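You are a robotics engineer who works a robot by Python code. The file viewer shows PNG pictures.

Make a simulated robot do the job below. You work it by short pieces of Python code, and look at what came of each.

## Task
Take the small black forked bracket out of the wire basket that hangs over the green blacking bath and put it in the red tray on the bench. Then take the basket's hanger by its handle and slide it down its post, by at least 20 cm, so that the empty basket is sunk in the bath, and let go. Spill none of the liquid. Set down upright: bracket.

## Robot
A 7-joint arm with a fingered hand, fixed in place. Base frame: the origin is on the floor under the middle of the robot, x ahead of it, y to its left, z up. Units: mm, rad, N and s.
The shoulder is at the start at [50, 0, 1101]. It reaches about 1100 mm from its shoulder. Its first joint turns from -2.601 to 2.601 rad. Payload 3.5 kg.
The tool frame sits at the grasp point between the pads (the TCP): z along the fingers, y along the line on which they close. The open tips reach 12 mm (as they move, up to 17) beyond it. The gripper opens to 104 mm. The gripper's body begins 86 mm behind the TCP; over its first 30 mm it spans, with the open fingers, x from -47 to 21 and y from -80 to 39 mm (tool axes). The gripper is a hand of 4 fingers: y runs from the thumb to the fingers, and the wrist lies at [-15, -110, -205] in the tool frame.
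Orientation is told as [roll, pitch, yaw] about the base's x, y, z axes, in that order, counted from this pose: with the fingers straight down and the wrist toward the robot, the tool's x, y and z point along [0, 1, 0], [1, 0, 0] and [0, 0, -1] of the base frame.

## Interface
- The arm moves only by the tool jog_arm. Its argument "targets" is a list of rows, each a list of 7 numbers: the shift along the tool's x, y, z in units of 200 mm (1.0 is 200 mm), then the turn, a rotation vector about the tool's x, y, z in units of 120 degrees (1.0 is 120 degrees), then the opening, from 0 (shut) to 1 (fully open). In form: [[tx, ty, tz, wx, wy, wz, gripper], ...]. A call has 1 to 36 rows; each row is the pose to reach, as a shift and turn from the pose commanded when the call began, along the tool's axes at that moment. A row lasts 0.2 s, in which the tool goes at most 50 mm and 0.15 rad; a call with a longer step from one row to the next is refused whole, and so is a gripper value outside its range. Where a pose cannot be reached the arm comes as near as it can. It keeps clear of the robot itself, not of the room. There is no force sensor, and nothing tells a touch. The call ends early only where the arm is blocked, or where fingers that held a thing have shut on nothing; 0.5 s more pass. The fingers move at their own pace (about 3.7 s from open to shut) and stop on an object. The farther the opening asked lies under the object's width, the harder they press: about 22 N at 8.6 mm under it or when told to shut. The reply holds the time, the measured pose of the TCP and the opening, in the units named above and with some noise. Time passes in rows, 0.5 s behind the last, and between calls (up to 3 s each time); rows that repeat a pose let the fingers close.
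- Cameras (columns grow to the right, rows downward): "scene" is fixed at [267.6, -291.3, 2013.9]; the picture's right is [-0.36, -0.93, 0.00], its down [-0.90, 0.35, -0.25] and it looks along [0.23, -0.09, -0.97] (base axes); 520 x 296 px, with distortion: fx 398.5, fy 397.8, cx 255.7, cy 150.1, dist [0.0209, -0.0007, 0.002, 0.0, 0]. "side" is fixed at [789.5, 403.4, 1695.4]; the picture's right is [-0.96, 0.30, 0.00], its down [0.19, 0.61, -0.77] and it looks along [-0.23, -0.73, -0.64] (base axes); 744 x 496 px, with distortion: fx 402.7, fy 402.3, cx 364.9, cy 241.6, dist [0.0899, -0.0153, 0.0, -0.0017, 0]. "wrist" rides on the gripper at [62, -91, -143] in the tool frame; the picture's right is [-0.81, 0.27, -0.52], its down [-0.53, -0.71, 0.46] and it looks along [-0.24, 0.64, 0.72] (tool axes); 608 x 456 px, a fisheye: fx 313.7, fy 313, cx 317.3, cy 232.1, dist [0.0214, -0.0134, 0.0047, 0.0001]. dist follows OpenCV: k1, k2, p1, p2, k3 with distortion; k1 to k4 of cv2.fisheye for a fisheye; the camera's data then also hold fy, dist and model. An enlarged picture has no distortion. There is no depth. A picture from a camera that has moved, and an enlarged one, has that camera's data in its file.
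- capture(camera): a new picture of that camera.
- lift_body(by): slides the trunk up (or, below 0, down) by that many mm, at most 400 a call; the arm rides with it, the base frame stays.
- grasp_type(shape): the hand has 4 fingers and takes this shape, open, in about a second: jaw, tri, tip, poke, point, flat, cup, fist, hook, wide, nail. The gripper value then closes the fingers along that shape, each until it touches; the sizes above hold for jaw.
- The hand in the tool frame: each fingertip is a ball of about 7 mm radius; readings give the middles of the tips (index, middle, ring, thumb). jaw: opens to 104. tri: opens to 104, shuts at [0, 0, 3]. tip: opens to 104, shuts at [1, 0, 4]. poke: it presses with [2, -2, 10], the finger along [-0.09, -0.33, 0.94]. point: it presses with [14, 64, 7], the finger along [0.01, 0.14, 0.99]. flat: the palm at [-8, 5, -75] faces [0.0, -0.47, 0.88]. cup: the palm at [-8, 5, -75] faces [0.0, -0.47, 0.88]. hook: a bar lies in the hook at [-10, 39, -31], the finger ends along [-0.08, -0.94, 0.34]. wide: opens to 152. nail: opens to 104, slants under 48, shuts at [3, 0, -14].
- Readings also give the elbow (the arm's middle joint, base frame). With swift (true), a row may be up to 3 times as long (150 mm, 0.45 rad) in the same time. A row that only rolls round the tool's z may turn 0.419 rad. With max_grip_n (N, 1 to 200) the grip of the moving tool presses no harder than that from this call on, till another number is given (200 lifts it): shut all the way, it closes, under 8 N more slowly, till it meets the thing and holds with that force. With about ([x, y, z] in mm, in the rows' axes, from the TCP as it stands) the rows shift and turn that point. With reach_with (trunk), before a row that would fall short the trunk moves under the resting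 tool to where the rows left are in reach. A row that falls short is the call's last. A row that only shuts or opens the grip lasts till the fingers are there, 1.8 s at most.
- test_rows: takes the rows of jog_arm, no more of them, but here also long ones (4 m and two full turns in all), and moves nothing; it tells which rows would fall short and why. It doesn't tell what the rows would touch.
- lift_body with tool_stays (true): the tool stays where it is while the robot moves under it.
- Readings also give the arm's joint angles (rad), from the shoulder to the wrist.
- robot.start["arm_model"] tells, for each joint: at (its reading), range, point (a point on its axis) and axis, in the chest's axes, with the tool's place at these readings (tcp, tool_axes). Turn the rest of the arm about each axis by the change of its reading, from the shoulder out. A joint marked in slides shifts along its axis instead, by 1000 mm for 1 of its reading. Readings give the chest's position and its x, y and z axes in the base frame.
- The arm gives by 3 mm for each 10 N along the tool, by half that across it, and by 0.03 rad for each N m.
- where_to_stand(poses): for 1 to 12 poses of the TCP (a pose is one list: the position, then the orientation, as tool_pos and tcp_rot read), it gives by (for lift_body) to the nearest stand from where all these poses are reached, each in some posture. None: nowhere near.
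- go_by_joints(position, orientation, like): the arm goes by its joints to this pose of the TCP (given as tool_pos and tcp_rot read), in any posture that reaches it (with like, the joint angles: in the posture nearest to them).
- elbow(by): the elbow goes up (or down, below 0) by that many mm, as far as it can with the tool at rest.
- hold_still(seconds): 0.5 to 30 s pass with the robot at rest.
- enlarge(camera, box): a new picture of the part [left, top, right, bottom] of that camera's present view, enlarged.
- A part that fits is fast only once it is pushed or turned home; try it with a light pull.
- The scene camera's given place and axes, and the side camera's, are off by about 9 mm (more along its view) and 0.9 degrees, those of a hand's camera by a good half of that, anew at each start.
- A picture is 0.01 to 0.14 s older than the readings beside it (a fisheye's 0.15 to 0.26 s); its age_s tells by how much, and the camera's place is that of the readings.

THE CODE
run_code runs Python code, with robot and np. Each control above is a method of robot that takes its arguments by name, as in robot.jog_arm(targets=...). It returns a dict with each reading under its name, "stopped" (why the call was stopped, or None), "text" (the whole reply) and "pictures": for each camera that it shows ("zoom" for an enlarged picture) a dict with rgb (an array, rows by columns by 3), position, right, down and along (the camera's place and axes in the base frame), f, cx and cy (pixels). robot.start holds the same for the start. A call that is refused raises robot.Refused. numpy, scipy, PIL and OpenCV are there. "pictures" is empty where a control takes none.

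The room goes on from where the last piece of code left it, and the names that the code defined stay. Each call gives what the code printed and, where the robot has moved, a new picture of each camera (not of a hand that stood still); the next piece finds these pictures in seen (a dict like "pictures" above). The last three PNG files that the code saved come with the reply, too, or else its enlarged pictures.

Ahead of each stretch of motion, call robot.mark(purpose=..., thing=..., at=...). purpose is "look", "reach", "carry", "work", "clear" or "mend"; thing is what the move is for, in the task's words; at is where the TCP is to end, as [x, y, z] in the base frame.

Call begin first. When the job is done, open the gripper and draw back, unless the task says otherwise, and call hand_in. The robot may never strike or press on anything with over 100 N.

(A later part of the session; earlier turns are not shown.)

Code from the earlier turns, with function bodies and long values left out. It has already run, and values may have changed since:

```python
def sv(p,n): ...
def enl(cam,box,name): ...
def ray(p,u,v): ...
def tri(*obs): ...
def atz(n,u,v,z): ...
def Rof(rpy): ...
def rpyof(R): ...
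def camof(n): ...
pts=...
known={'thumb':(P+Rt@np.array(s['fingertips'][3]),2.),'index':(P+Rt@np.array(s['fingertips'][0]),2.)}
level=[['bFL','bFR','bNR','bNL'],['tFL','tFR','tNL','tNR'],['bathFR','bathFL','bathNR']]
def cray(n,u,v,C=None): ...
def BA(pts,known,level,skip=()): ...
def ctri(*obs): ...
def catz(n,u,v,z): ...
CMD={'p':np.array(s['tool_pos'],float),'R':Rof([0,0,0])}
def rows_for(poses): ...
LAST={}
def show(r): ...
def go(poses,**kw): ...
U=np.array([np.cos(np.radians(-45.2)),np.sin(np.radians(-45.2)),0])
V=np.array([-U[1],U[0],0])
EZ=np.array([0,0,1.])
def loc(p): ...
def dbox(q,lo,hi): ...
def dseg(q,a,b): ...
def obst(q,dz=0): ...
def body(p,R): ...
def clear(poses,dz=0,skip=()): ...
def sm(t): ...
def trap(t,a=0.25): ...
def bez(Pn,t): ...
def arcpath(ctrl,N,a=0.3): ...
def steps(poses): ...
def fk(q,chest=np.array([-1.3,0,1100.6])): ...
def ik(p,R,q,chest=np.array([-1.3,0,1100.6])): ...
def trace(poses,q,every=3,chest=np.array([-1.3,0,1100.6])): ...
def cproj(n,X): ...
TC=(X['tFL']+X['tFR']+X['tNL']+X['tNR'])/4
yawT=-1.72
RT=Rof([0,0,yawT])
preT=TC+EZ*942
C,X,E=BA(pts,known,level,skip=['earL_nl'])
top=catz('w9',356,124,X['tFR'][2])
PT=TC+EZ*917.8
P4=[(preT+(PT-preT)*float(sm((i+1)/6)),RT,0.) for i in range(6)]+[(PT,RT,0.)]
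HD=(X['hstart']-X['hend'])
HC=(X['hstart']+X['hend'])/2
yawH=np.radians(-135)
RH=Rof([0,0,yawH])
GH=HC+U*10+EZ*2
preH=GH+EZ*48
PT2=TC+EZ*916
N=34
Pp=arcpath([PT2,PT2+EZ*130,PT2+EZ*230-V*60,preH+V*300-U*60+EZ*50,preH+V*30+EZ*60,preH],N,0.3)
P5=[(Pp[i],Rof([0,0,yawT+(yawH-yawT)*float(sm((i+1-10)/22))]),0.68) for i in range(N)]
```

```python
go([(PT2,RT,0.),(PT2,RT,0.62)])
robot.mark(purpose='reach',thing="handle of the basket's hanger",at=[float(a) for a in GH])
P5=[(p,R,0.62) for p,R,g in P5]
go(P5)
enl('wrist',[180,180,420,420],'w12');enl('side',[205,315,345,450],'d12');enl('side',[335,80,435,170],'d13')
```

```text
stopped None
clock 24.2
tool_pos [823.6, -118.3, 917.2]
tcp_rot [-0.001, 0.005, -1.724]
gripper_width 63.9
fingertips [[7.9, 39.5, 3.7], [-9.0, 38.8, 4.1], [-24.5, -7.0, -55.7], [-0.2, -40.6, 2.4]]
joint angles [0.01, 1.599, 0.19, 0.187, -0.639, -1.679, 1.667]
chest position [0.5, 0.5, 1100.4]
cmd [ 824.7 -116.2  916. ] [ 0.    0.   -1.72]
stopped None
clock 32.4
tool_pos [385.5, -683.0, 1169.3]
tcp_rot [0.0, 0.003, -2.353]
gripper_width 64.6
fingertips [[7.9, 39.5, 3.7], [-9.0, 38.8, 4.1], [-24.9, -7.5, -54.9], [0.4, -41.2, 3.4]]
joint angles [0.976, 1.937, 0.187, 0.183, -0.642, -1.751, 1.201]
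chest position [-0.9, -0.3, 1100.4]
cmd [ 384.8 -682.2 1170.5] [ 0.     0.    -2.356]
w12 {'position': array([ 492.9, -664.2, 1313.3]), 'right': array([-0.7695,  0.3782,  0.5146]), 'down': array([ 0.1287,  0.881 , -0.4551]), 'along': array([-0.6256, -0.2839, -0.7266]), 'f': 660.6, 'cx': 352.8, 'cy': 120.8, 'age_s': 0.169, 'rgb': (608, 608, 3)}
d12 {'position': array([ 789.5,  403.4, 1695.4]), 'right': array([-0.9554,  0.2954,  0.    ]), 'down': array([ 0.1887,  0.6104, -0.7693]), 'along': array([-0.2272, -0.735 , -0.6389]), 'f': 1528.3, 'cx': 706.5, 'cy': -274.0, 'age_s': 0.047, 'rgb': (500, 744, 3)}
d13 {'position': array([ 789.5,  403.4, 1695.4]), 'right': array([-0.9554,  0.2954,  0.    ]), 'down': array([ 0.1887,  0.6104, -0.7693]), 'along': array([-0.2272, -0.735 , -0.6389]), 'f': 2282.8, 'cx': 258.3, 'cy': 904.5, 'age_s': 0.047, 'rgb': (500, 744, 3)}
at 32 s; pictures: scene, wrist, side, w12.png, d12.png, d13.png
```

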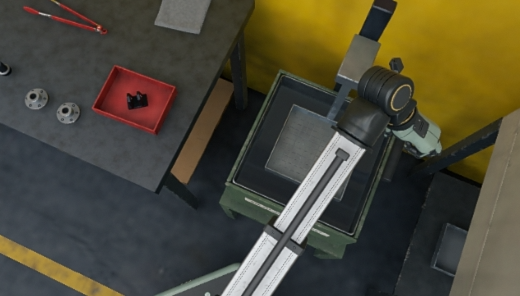

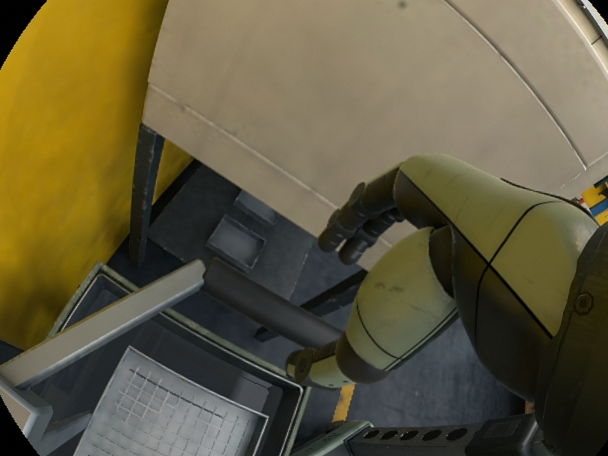

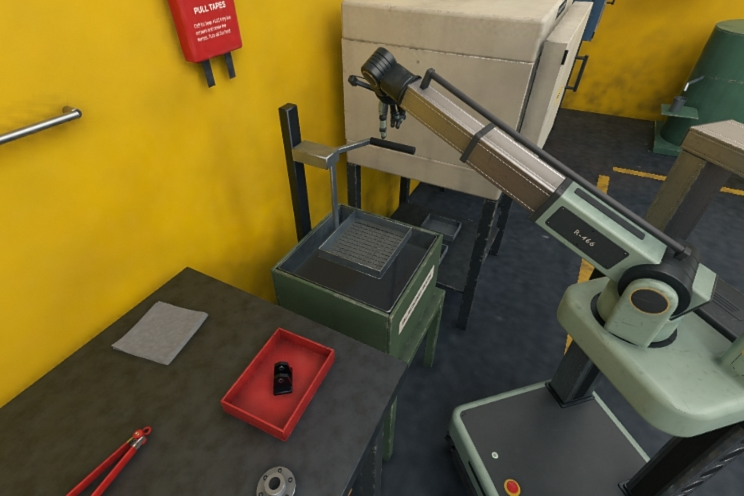

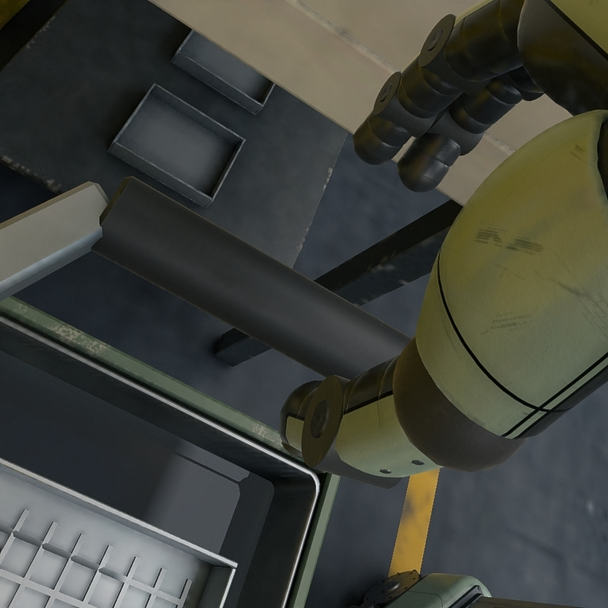

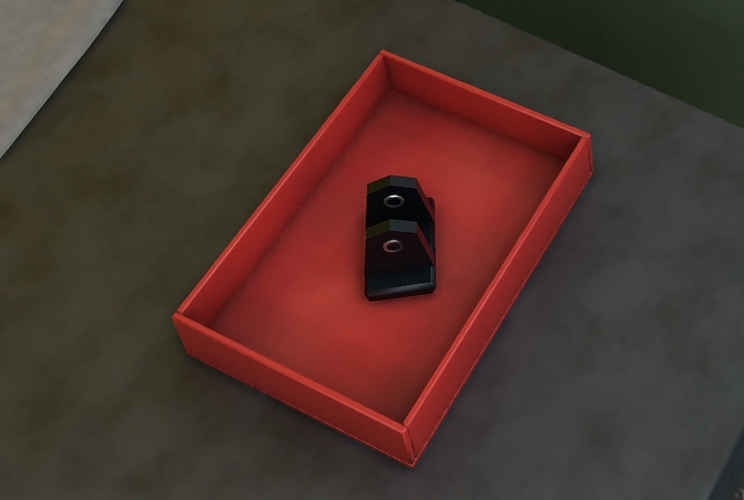

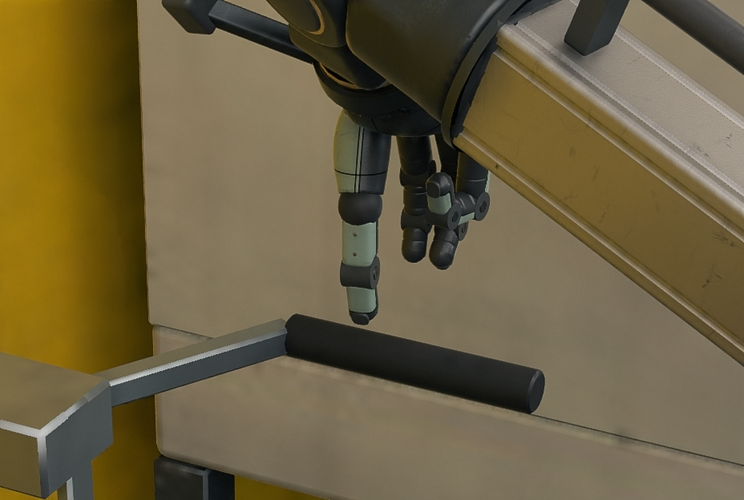

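```python
print(cproj('w12',X['hstart']),cproj('w12',HC),cproj('w12',HC-U*20))
print(ctri(('w12',112,211),('d8',158,180),('s3',308,101),('w10',208,363)))
for u,v in [(112,211),(290,314),(360,355)]: print(loc(catz('w12',u,v,1120.5)))
o,d1=cray('w12',310,281);o,d2=cray('w12',272,348);print('dia',np.arccos(d1@d2)*np.linalg.norm(catz('w12',290,314,1120.5)-o))
r=LAST['r']
for k in (0,1,3):
    t=np.array(r['tool_pos'])+Rof(r['tcp_rot'])@np.array(r['fingertips'][k]);print(cproj('d13',t),cproj('w12',t))
```

```text
(107, 215) (315, 330) (366, 359)
(array([ 429.2, -727.4, 1120.8]), [1.0, 1.0, 0.7, 0.4])
[  69.00189134 -158.57628761 1120.5       ]
[   5.92489516 -157.80651323 1120.5       ]
[ -21.51265541 -157.33659987 1120.5       ]
dia 23.552701423069568
(414, 251) (375, 147)
(442, 258) (419, 178)
(363, 310) (310, 430)
at 32 s; pictures: none, as the robot has not moved
```

```python
GH=np.array([preH[0],preH[1],1123.])
P6=[(preH+(GH-preH)*float(sm((i+1)/6)),RH,0.62-0.1*(i+1)/6) for i in range(6)]+[(GH,RH,0.)]*2
go(P6,max_grip_n=30)
enl('wrist',[180,180,420,420],'w13');enl('side',[335,95,435,185],'d14')
```

```text
stopped None
clock 36.3
tool_pos [384.4, -683.4, 1123.7]
tcp_rot [0.0, 0.004, -2.354]
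gripper_width 16.3
fingertips [[9.2, 14.5, 4.1], [-8.9, 15.1, 4.1], [-25.0, -6.7, -60.4], [0.1, -18.7, 3.8]]
joint angles [0.976, 1.878, 0.178, 0.175, -0.637, -1.703, 1.236]
chest position [-1.0, -0.5, 1100.4]
cmd [ 384.8 -682.2 1123. ] [ 0.     0.    -2.356]
w13 {'position': array([ 492.6, -662.8, 1266.6]), 'right': array([-0.7696,  0.3764,  0.5159]), 'down': array([ 0.1281,  0.8824, -0.4526]), 'along': array([-0.6256, -0.2822, -0.7273]), 'f': 660.6, 'cx': 352.8, 'cy': 120.8, 'age_s': 0.163, 'rgb': (608, 608, 3)}
d14 {'position': array([ 789.5,  403.4, 1695.4]), 'right': array([-0.9554,  0.2954,  0.    ]), 'down': array([ 0.1887,  0.6104, -0.7693]), 'along': array([-0.2272, -0.735 , -0.6389]), 'f': 2272.6, 'cx': 258.9, 'cy': 818.7, 'age_s': 0.041, 'rgb': (500, 744, 3)}
at 36 s; pictures: scene, wrist, side, w13.png, d14.png
```

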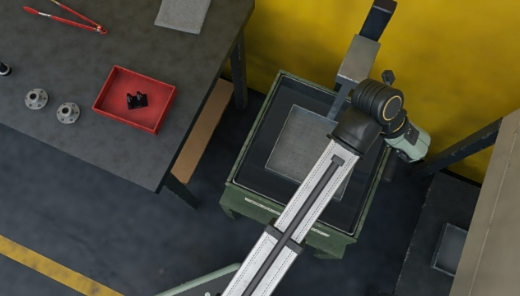

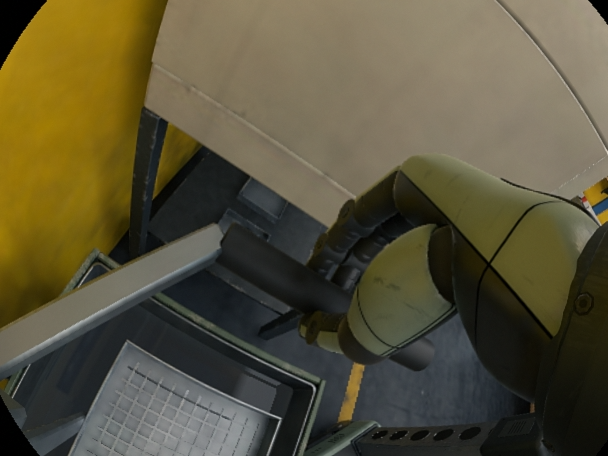

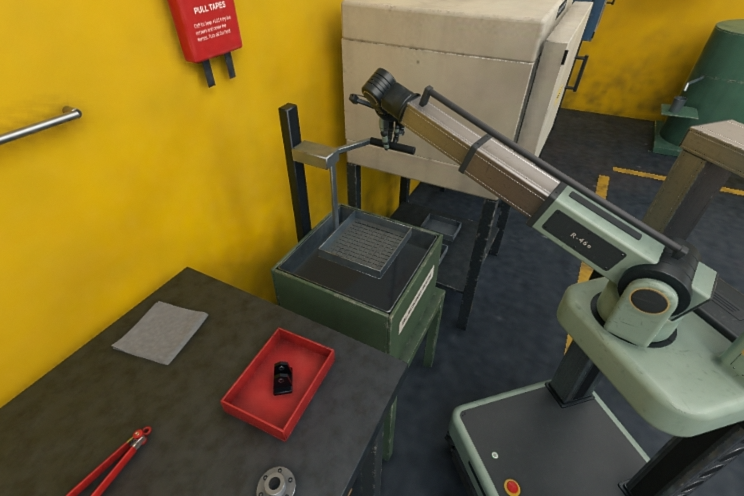

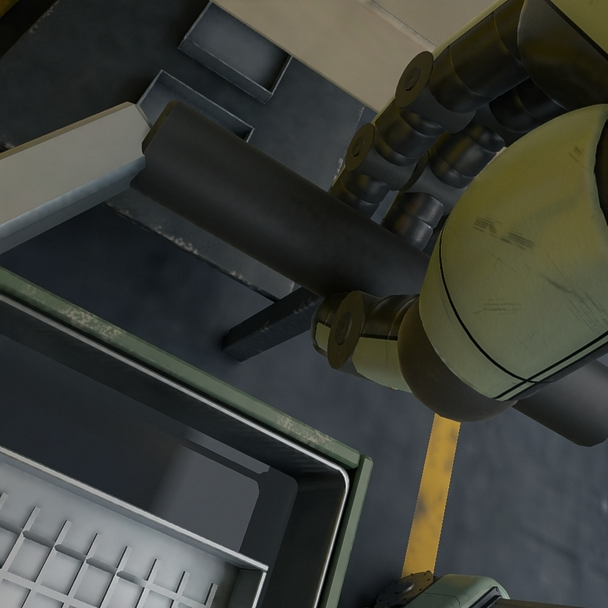

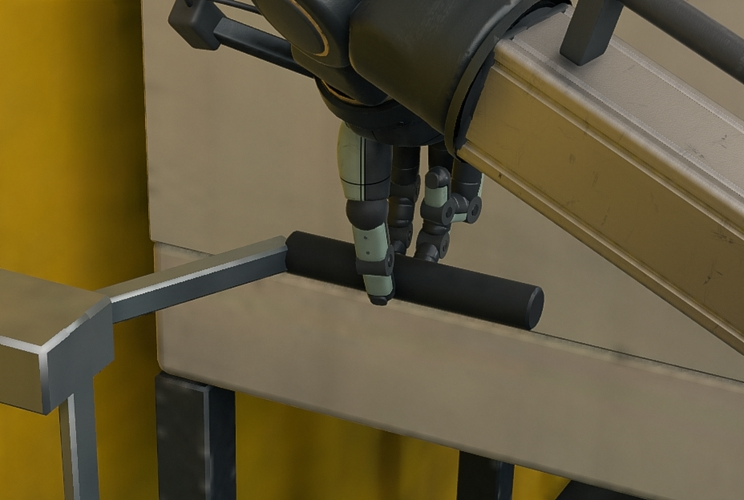

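```python
print('liquid corner',ctri(('d1',240,157),('wrist1',151,158)))
robot.mark(purpose='work',thing="handle of the basket's hanger",at=[float(GH[0]),float(GH[1]),float(GH[2]-218)])
N=13
P7=[(GH-EZ*100*float(trap((i+1)/N,0.25)),RH,0.) for i in range(N)]
go(P7)
enl('wrist',[180,180,420,420],'w14');enl('side',[270,130,450,310],'d15')
```

```text
liquid corner (array([ 510.1, -849.8,  728.3]), [1.3, 1.3])
stopped None
clock 39.3
tool_pos [385.0, -682.2, 1029.3]
tcp_rot [-0.006, 0.001, -2.354]
gripper_width 5.8
fingertips [[7.9, 4.5, 3.2], [-10.0, -1.4, -1.1], [-25.3, -4.1, -67.1], [1.2, -4.7, -0.2]]
joint angles [0.972, 1.754, 0.168, 0.164, -0.634, -1.609, 1.307]
chest position [-1.0, 1.4, 1100.9]
cmd [ 384.8 -682.2 1023. ] [ 0.     0.    -2.356]
w14 {'position': array([ 494. , -663.7, 1170.6]), 'right': array([-0.7661,  0.375 ,  0.522 ]), 'down': array([ 0.1243,  0.8833, -0.4521]), 'along': array([-0.6306, -0.2815, -0.7233]), 'f': 660.6, 'cx': 352.8, 'cy': 120.8, 'age_s': 0.191, 'rgb': (608, 608, 3)}
d15 {'position': array([ 789.5,  403.4, 1695.4]), 'right': array([-0.9554,  0.2954,  0.    ]), 'down': array([ 0.1887,  0.6104, -0.7693]), 'along': array([-0.2272, -0.735 , -0.6389]), 'f': 1123.7, 'cx': 385.1, 'cy': 309.6, 'age_s': 0.036, 'rgb': (500, 744, 3)}
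at 39 s; pictures: scene, wrist, side, w14.png, d15.png
```

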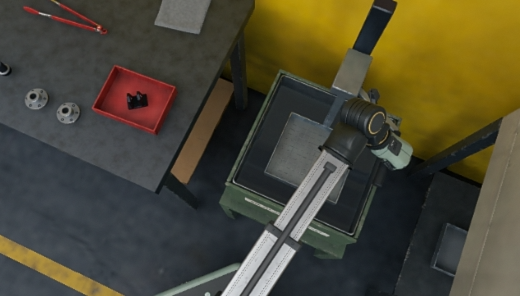

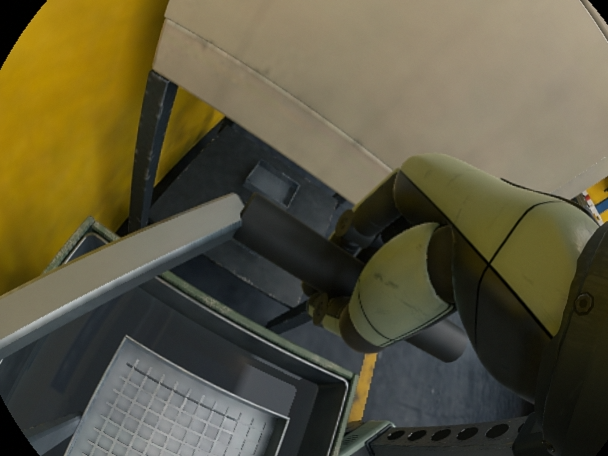

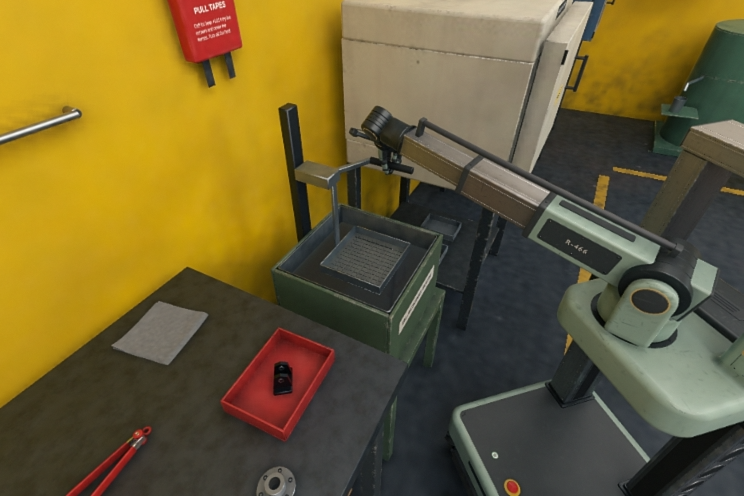

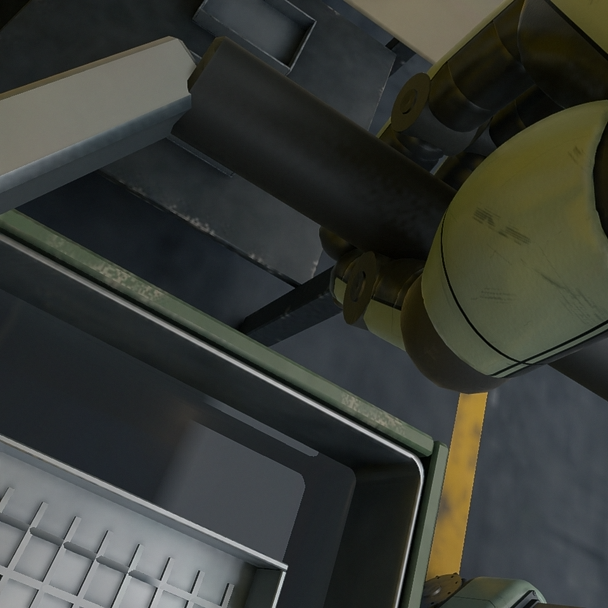

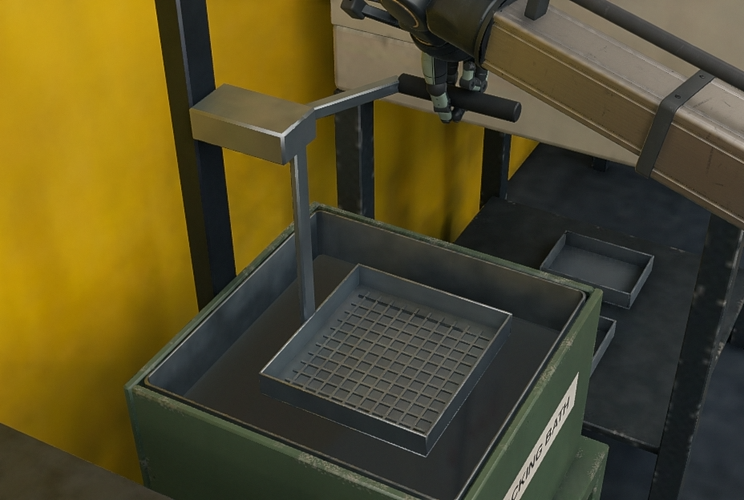

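```python
def zon(n,u,v,P):
    o,d=cray(n,u,v);t=((P[:2]-o[:2])@d[:2])/(d[:2]@d[:2]);Q=o+t*d;return round(Q[2],1),round(P[2]-Q[2],1),round(np.linalg.norm(Q[:2]-P[:2]),1)
print(zon('d15',517,112,X['hend']),zon('d15',260,372,X['bFL']),zon('d15',358,264,X['bFR']),zon('d15',512,314,X['bNR']))
print(ctri(('w14',195,85),('d15',402,84)))
print('liquid',ctri(('w14',354,470),('d15',560,331)))
enl('side',[365,140,425,190],'d16');
```

```text
(np.float64(1052.0), np.float64(68.4), np.float64(0.5)) (np.float64(798.9), np.float64(65.9), np.float64(0.4)) (np.float64(797.0), np.float64(67.9), np.float64(0.4)) (np.float64(796.1), np.float64(68.5), np.float64(0.3))
(array([ 428.4, -728.8, 1049.7]), [0.8, 0.8])
liquid (array([ 250. , -588.1,  738.9]), [6.8, 6.8])
d16 {'position': array([ 789.5,  403.4, 1695.4]), 'right': array([-0.9554,  0.2954,  0.    ]), 'down': array([ 0.1887,  0.6104, -0.7693]), 'along': array([-0.2272, -0.735 , -0.6389]), 'f': 4060.8, 'cx': 69.2, 'cy': 1019.7, 'age_s': 0.036, 'rgb': (500, 744, 3)}
at 39 s; pictures: d16.png
```

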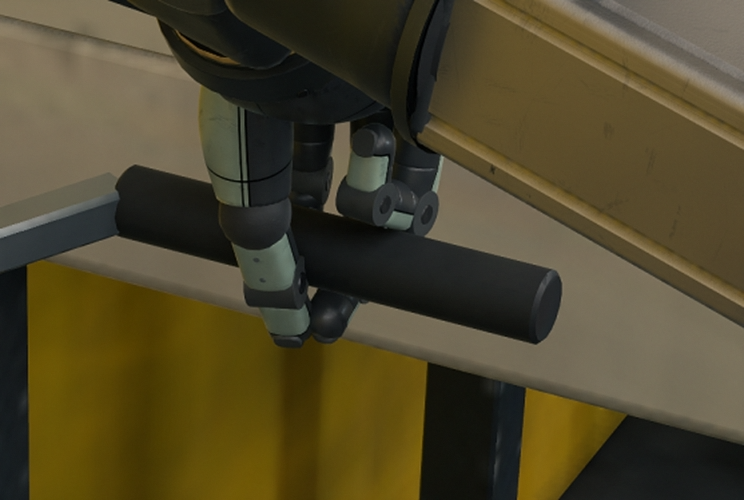

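```python
N=24;A=CMD['p'].copy()
P8=[(A-EZ*146*float(trap((i+1)/N,0.15)),RH,0.) for i in range(N)]
go(P8)
enl('wrist',[180,180,420,420],'w15');enl('side',[270,150,450,330],'d17');enl('scene',[220,60,410,250],'s11')
```

```text
stopped None
clock 44.5
tool_pos [385.8, -682.3, 883.2]
tcp_rot [-0.007, 0.0, -2.354]
gripper_width 5.5
fingertips [[8.5, 4.7, 2.3], [-10.0, -1.4, -1.1], [-25.3, -4.1, -67.1], [-0.4, -6.0, 0.6]]
joint angles [0.972, 1.553, 0.161, 0.159, -0.639, -1.449, 1.426]
chest position [-1.1, 1.5, 1100.9]
cmd [ 384.8 -682.2  877. ] [ 0.     0.    -2.356]
w15 {'position': array([ 496.1, -663.2, 1025.7]), 'right': array([-0.7652,  0.3756,  0.5229]), 'down': array([ 0.1245,  0.8832, -0.4522]), 'along': array([-0.6317, -0.2808, -0.7226]), 'f': 660.6, 'cx': 352.8, 'cy': 120.8, 'age_s': 0.166, 'rgb': (608, 608, 3)}
d17 {'position': array([ 789.5,  403.4, 1695.4]), 'right': array([-0.9554,  0.2954,  0.    ]), 'down': array([ 0.1887,  0.6104, -0.7693]), 'along': array([-0.2272, -0.735 , -0.6389]), 'f': 1123.2, 'cx': 385.1, 'cy': 254.4, 'age_s': 0.044, 'rgb': (500, 744, 3)}
s11 {'position': array([ 267.6, -291.3, 2013.9]), 'right': array([-0.3631, -0.9318,  0.    ]), 'down': array([-0.903 ,  0.3518, -0.2467]), 'along': array([ 0.2299, -0.0896, -0.9691]), 'f': 619.3, 'cx': 168.1, 'cy': 140.2, 'age_s': 0.034, 'rgb': (295, 520, 3)}
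at 44 s; pictures: scene, wrist, side, w15.png, d17.png, s11.png
```

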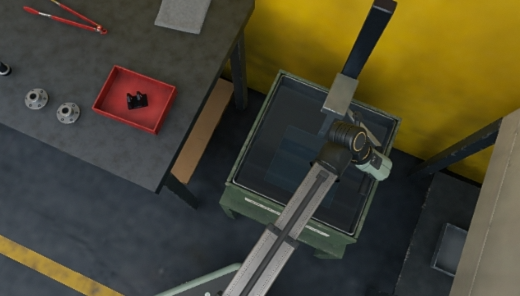

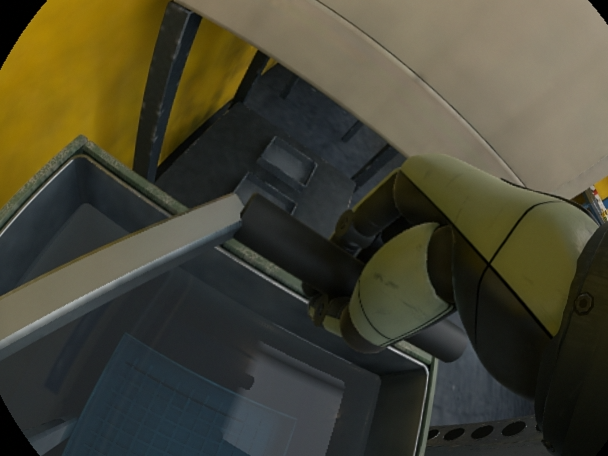

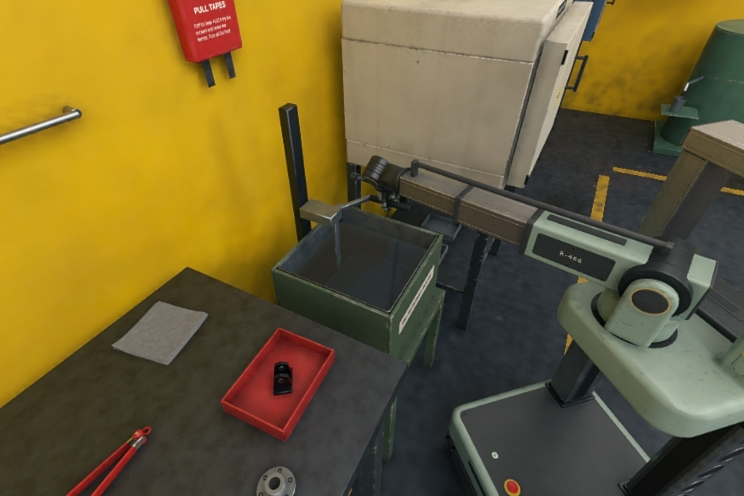

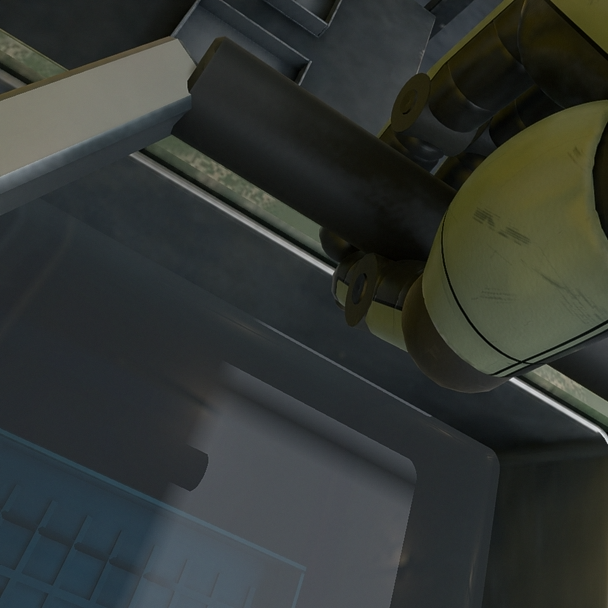

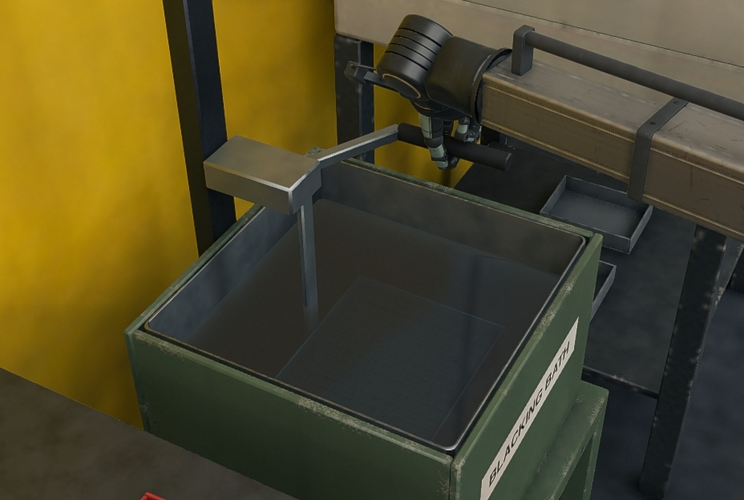

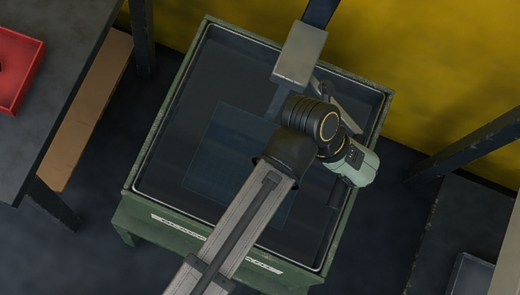

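```python
m=zon('d17',508,162,X['hend']);print(m,zon('d17',402,132,X['hstart']),ctri(('w15',195,85),('d17',402,132)))
if m[1]>205:
    A=CMD['p'].copy();B=A+EZ*190-U*70+V*20
    robot.mark(purpose='clear',thing="handle of the basket's hanger",at=[float(a) for a in B])
    r=go([(A,RH,0.35),(A,RH,0.7)])
    if r['gripper_width']>55:
        Pp=arcpath([A,A+EZ*90,A+EZ*140,B],13,0.4)
        P9=[(p,RH,0.7) for p in Pp]
        go(P9)
        enl('side',[270,150,450,330],'d18');enl('scene',[220,60,410,250],'s12');enl('side',[205,315,345,450],'d19')
```

```text
(np.float64(907.0), np.float64(213.4), np.float64(1.0)) (np.float64(905.5), np.float64(215.2), np.float64(1.0)) (array([ 428.2, -729.3,  903.2]), [0.4, 0.4])
stopped None
clock 47.0
tool_pos [385.6, -681.8, 882.9]
tcp_rot [-0.007, -0.002, -2.356]
gripper_width 72.0
fingertips [[8.9, 43.2, 3.6], [-8.7, 43.1, 3.4], [-25.1, -7.8, -53.9], [0.3, -45.3, 3.1]]
joint angles [0.972, 1.552, 0.161, 0.159, -0.641, -1.45, 1.428]
chest position [-1.1, 1.6, 1100.9]
cmd [ 384.8 -682.2  877. ] [ 0.     0.    -2.356]
stopped None
clock 50.1
tool_pos [349.0, -618.5, 1067.4]
tcp_rot [0.0, 0.001, -2.353]
gripper_width 72.0
fingertips [[8.9, 43.2, 3.6], [-8.7, 43.1, 3.4], [-25.2, -6.6, -55.1], [0.3, -45.3, 3.1]]
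joint angles [0.965, 1.833, 0.134, 0.133, -0.635, -1.672, 1.271]
chest position [0.1, -0.7, 1100.1]
cmd [ 349.7 -618.5 1067. ] [ 0.     0.    -2.356]
d18 {'position': array([ 789.5,  403.4, 1695.4]), 'right': array([-0.9554,  0.2954,  0.    ]), 'down': array([ 0.1887,  0.6104, -0.7693]), 'along': array([-0.2272, -0.735 , -0.6389]), 'f': 1123.2, 'cx': 385.1, 'cy': 254.4, 'age_s': 0.052, 'rgb': (500, 744, 3)}
s12 {'position': array([ 267.6, -291.3, 2013.9]), 'right': array([-0.3631, -0.9318,  0.    ]), 'down': array([-0.903 ,  0.3518, -0.2467]), 'along': array([ 0.2299, -0.0896, -0.9691]), 'f': 619.3, 'cx': 168.1, 'cy': 140.2, 'age_s': 0.042, 'rgb': (295, 520, 3)}
d19 {'position': array([ 789.5,  403.4, 1695.4]), 'right': array([-0.9554,  0.2954,  0.    ]), 'down': array([ 0.1887,  0.6104, -0.7693]), 'along': array([-0.2272, -0.735 , -0.6389]), 'f': 1528.3, 'cx': 706.5, 'cy': -274.0, 'age_s': 0.052, 'rgb': (500, 744, 3)}
at 50 s; pictures: scene, wrist, side, d18.png, s12.png, d19.png
```

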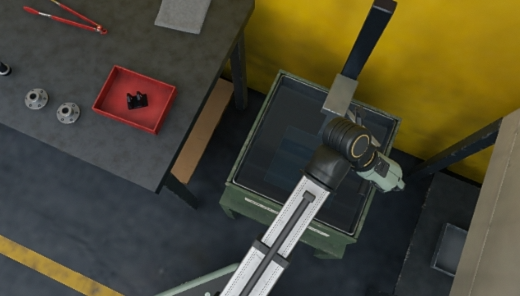

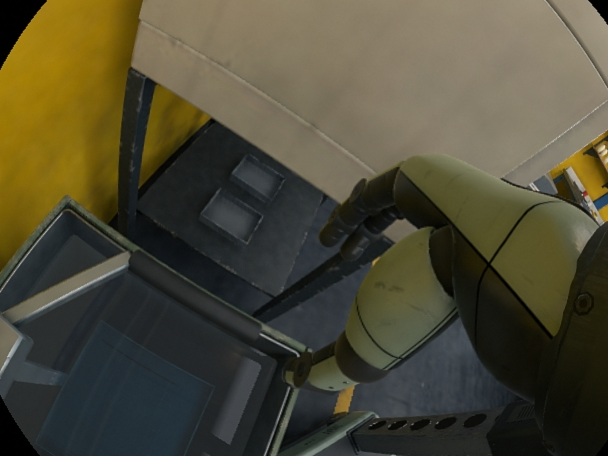

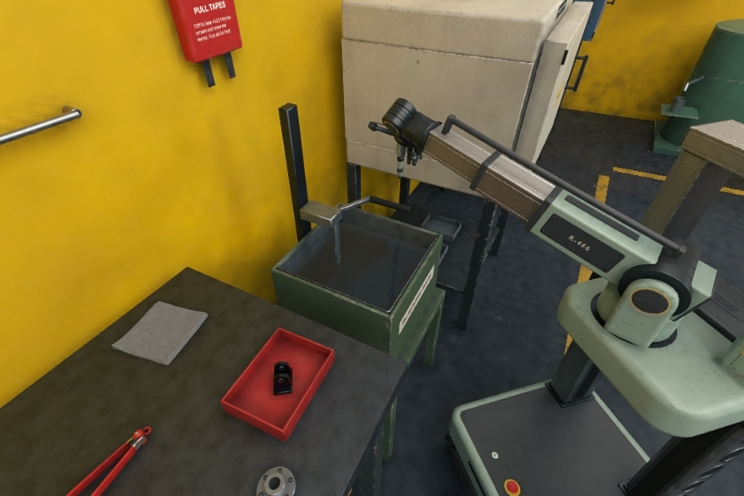

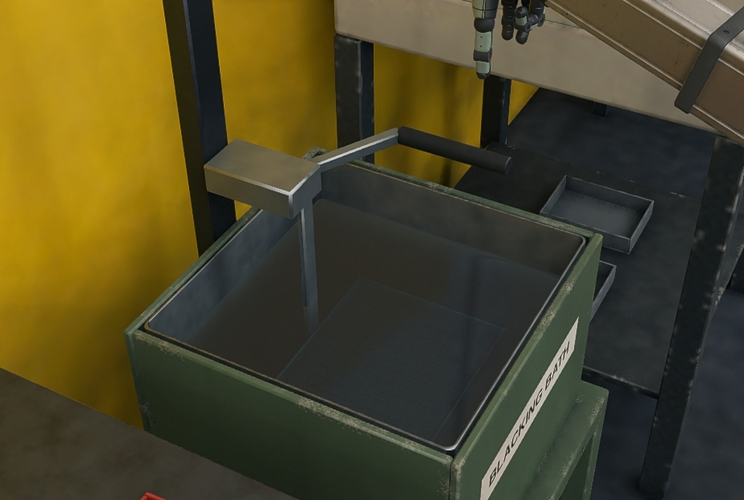

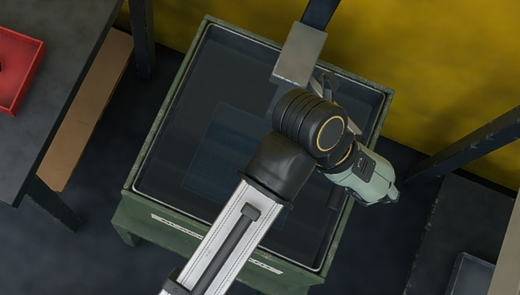

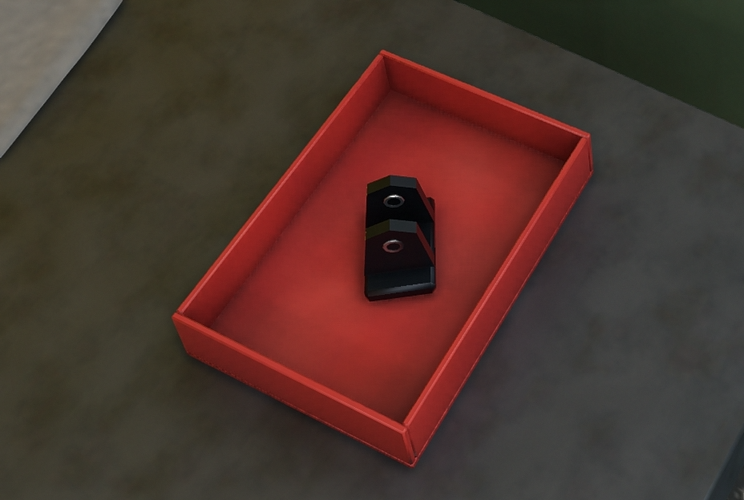

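```python
print(zon('d18',508,165,X['hend']),zon('d18',402,135,X['hstart']))
```

```text
(np.float64(902.5), np.float64(217.8), np.float64(0.7)) (np.float64(901.0), np.float64(219.8), np.float64(1.1))
at 50 s; pictures: none, as the robot has not moved
```

Request:
hand_in()

```text
Handed in.
```

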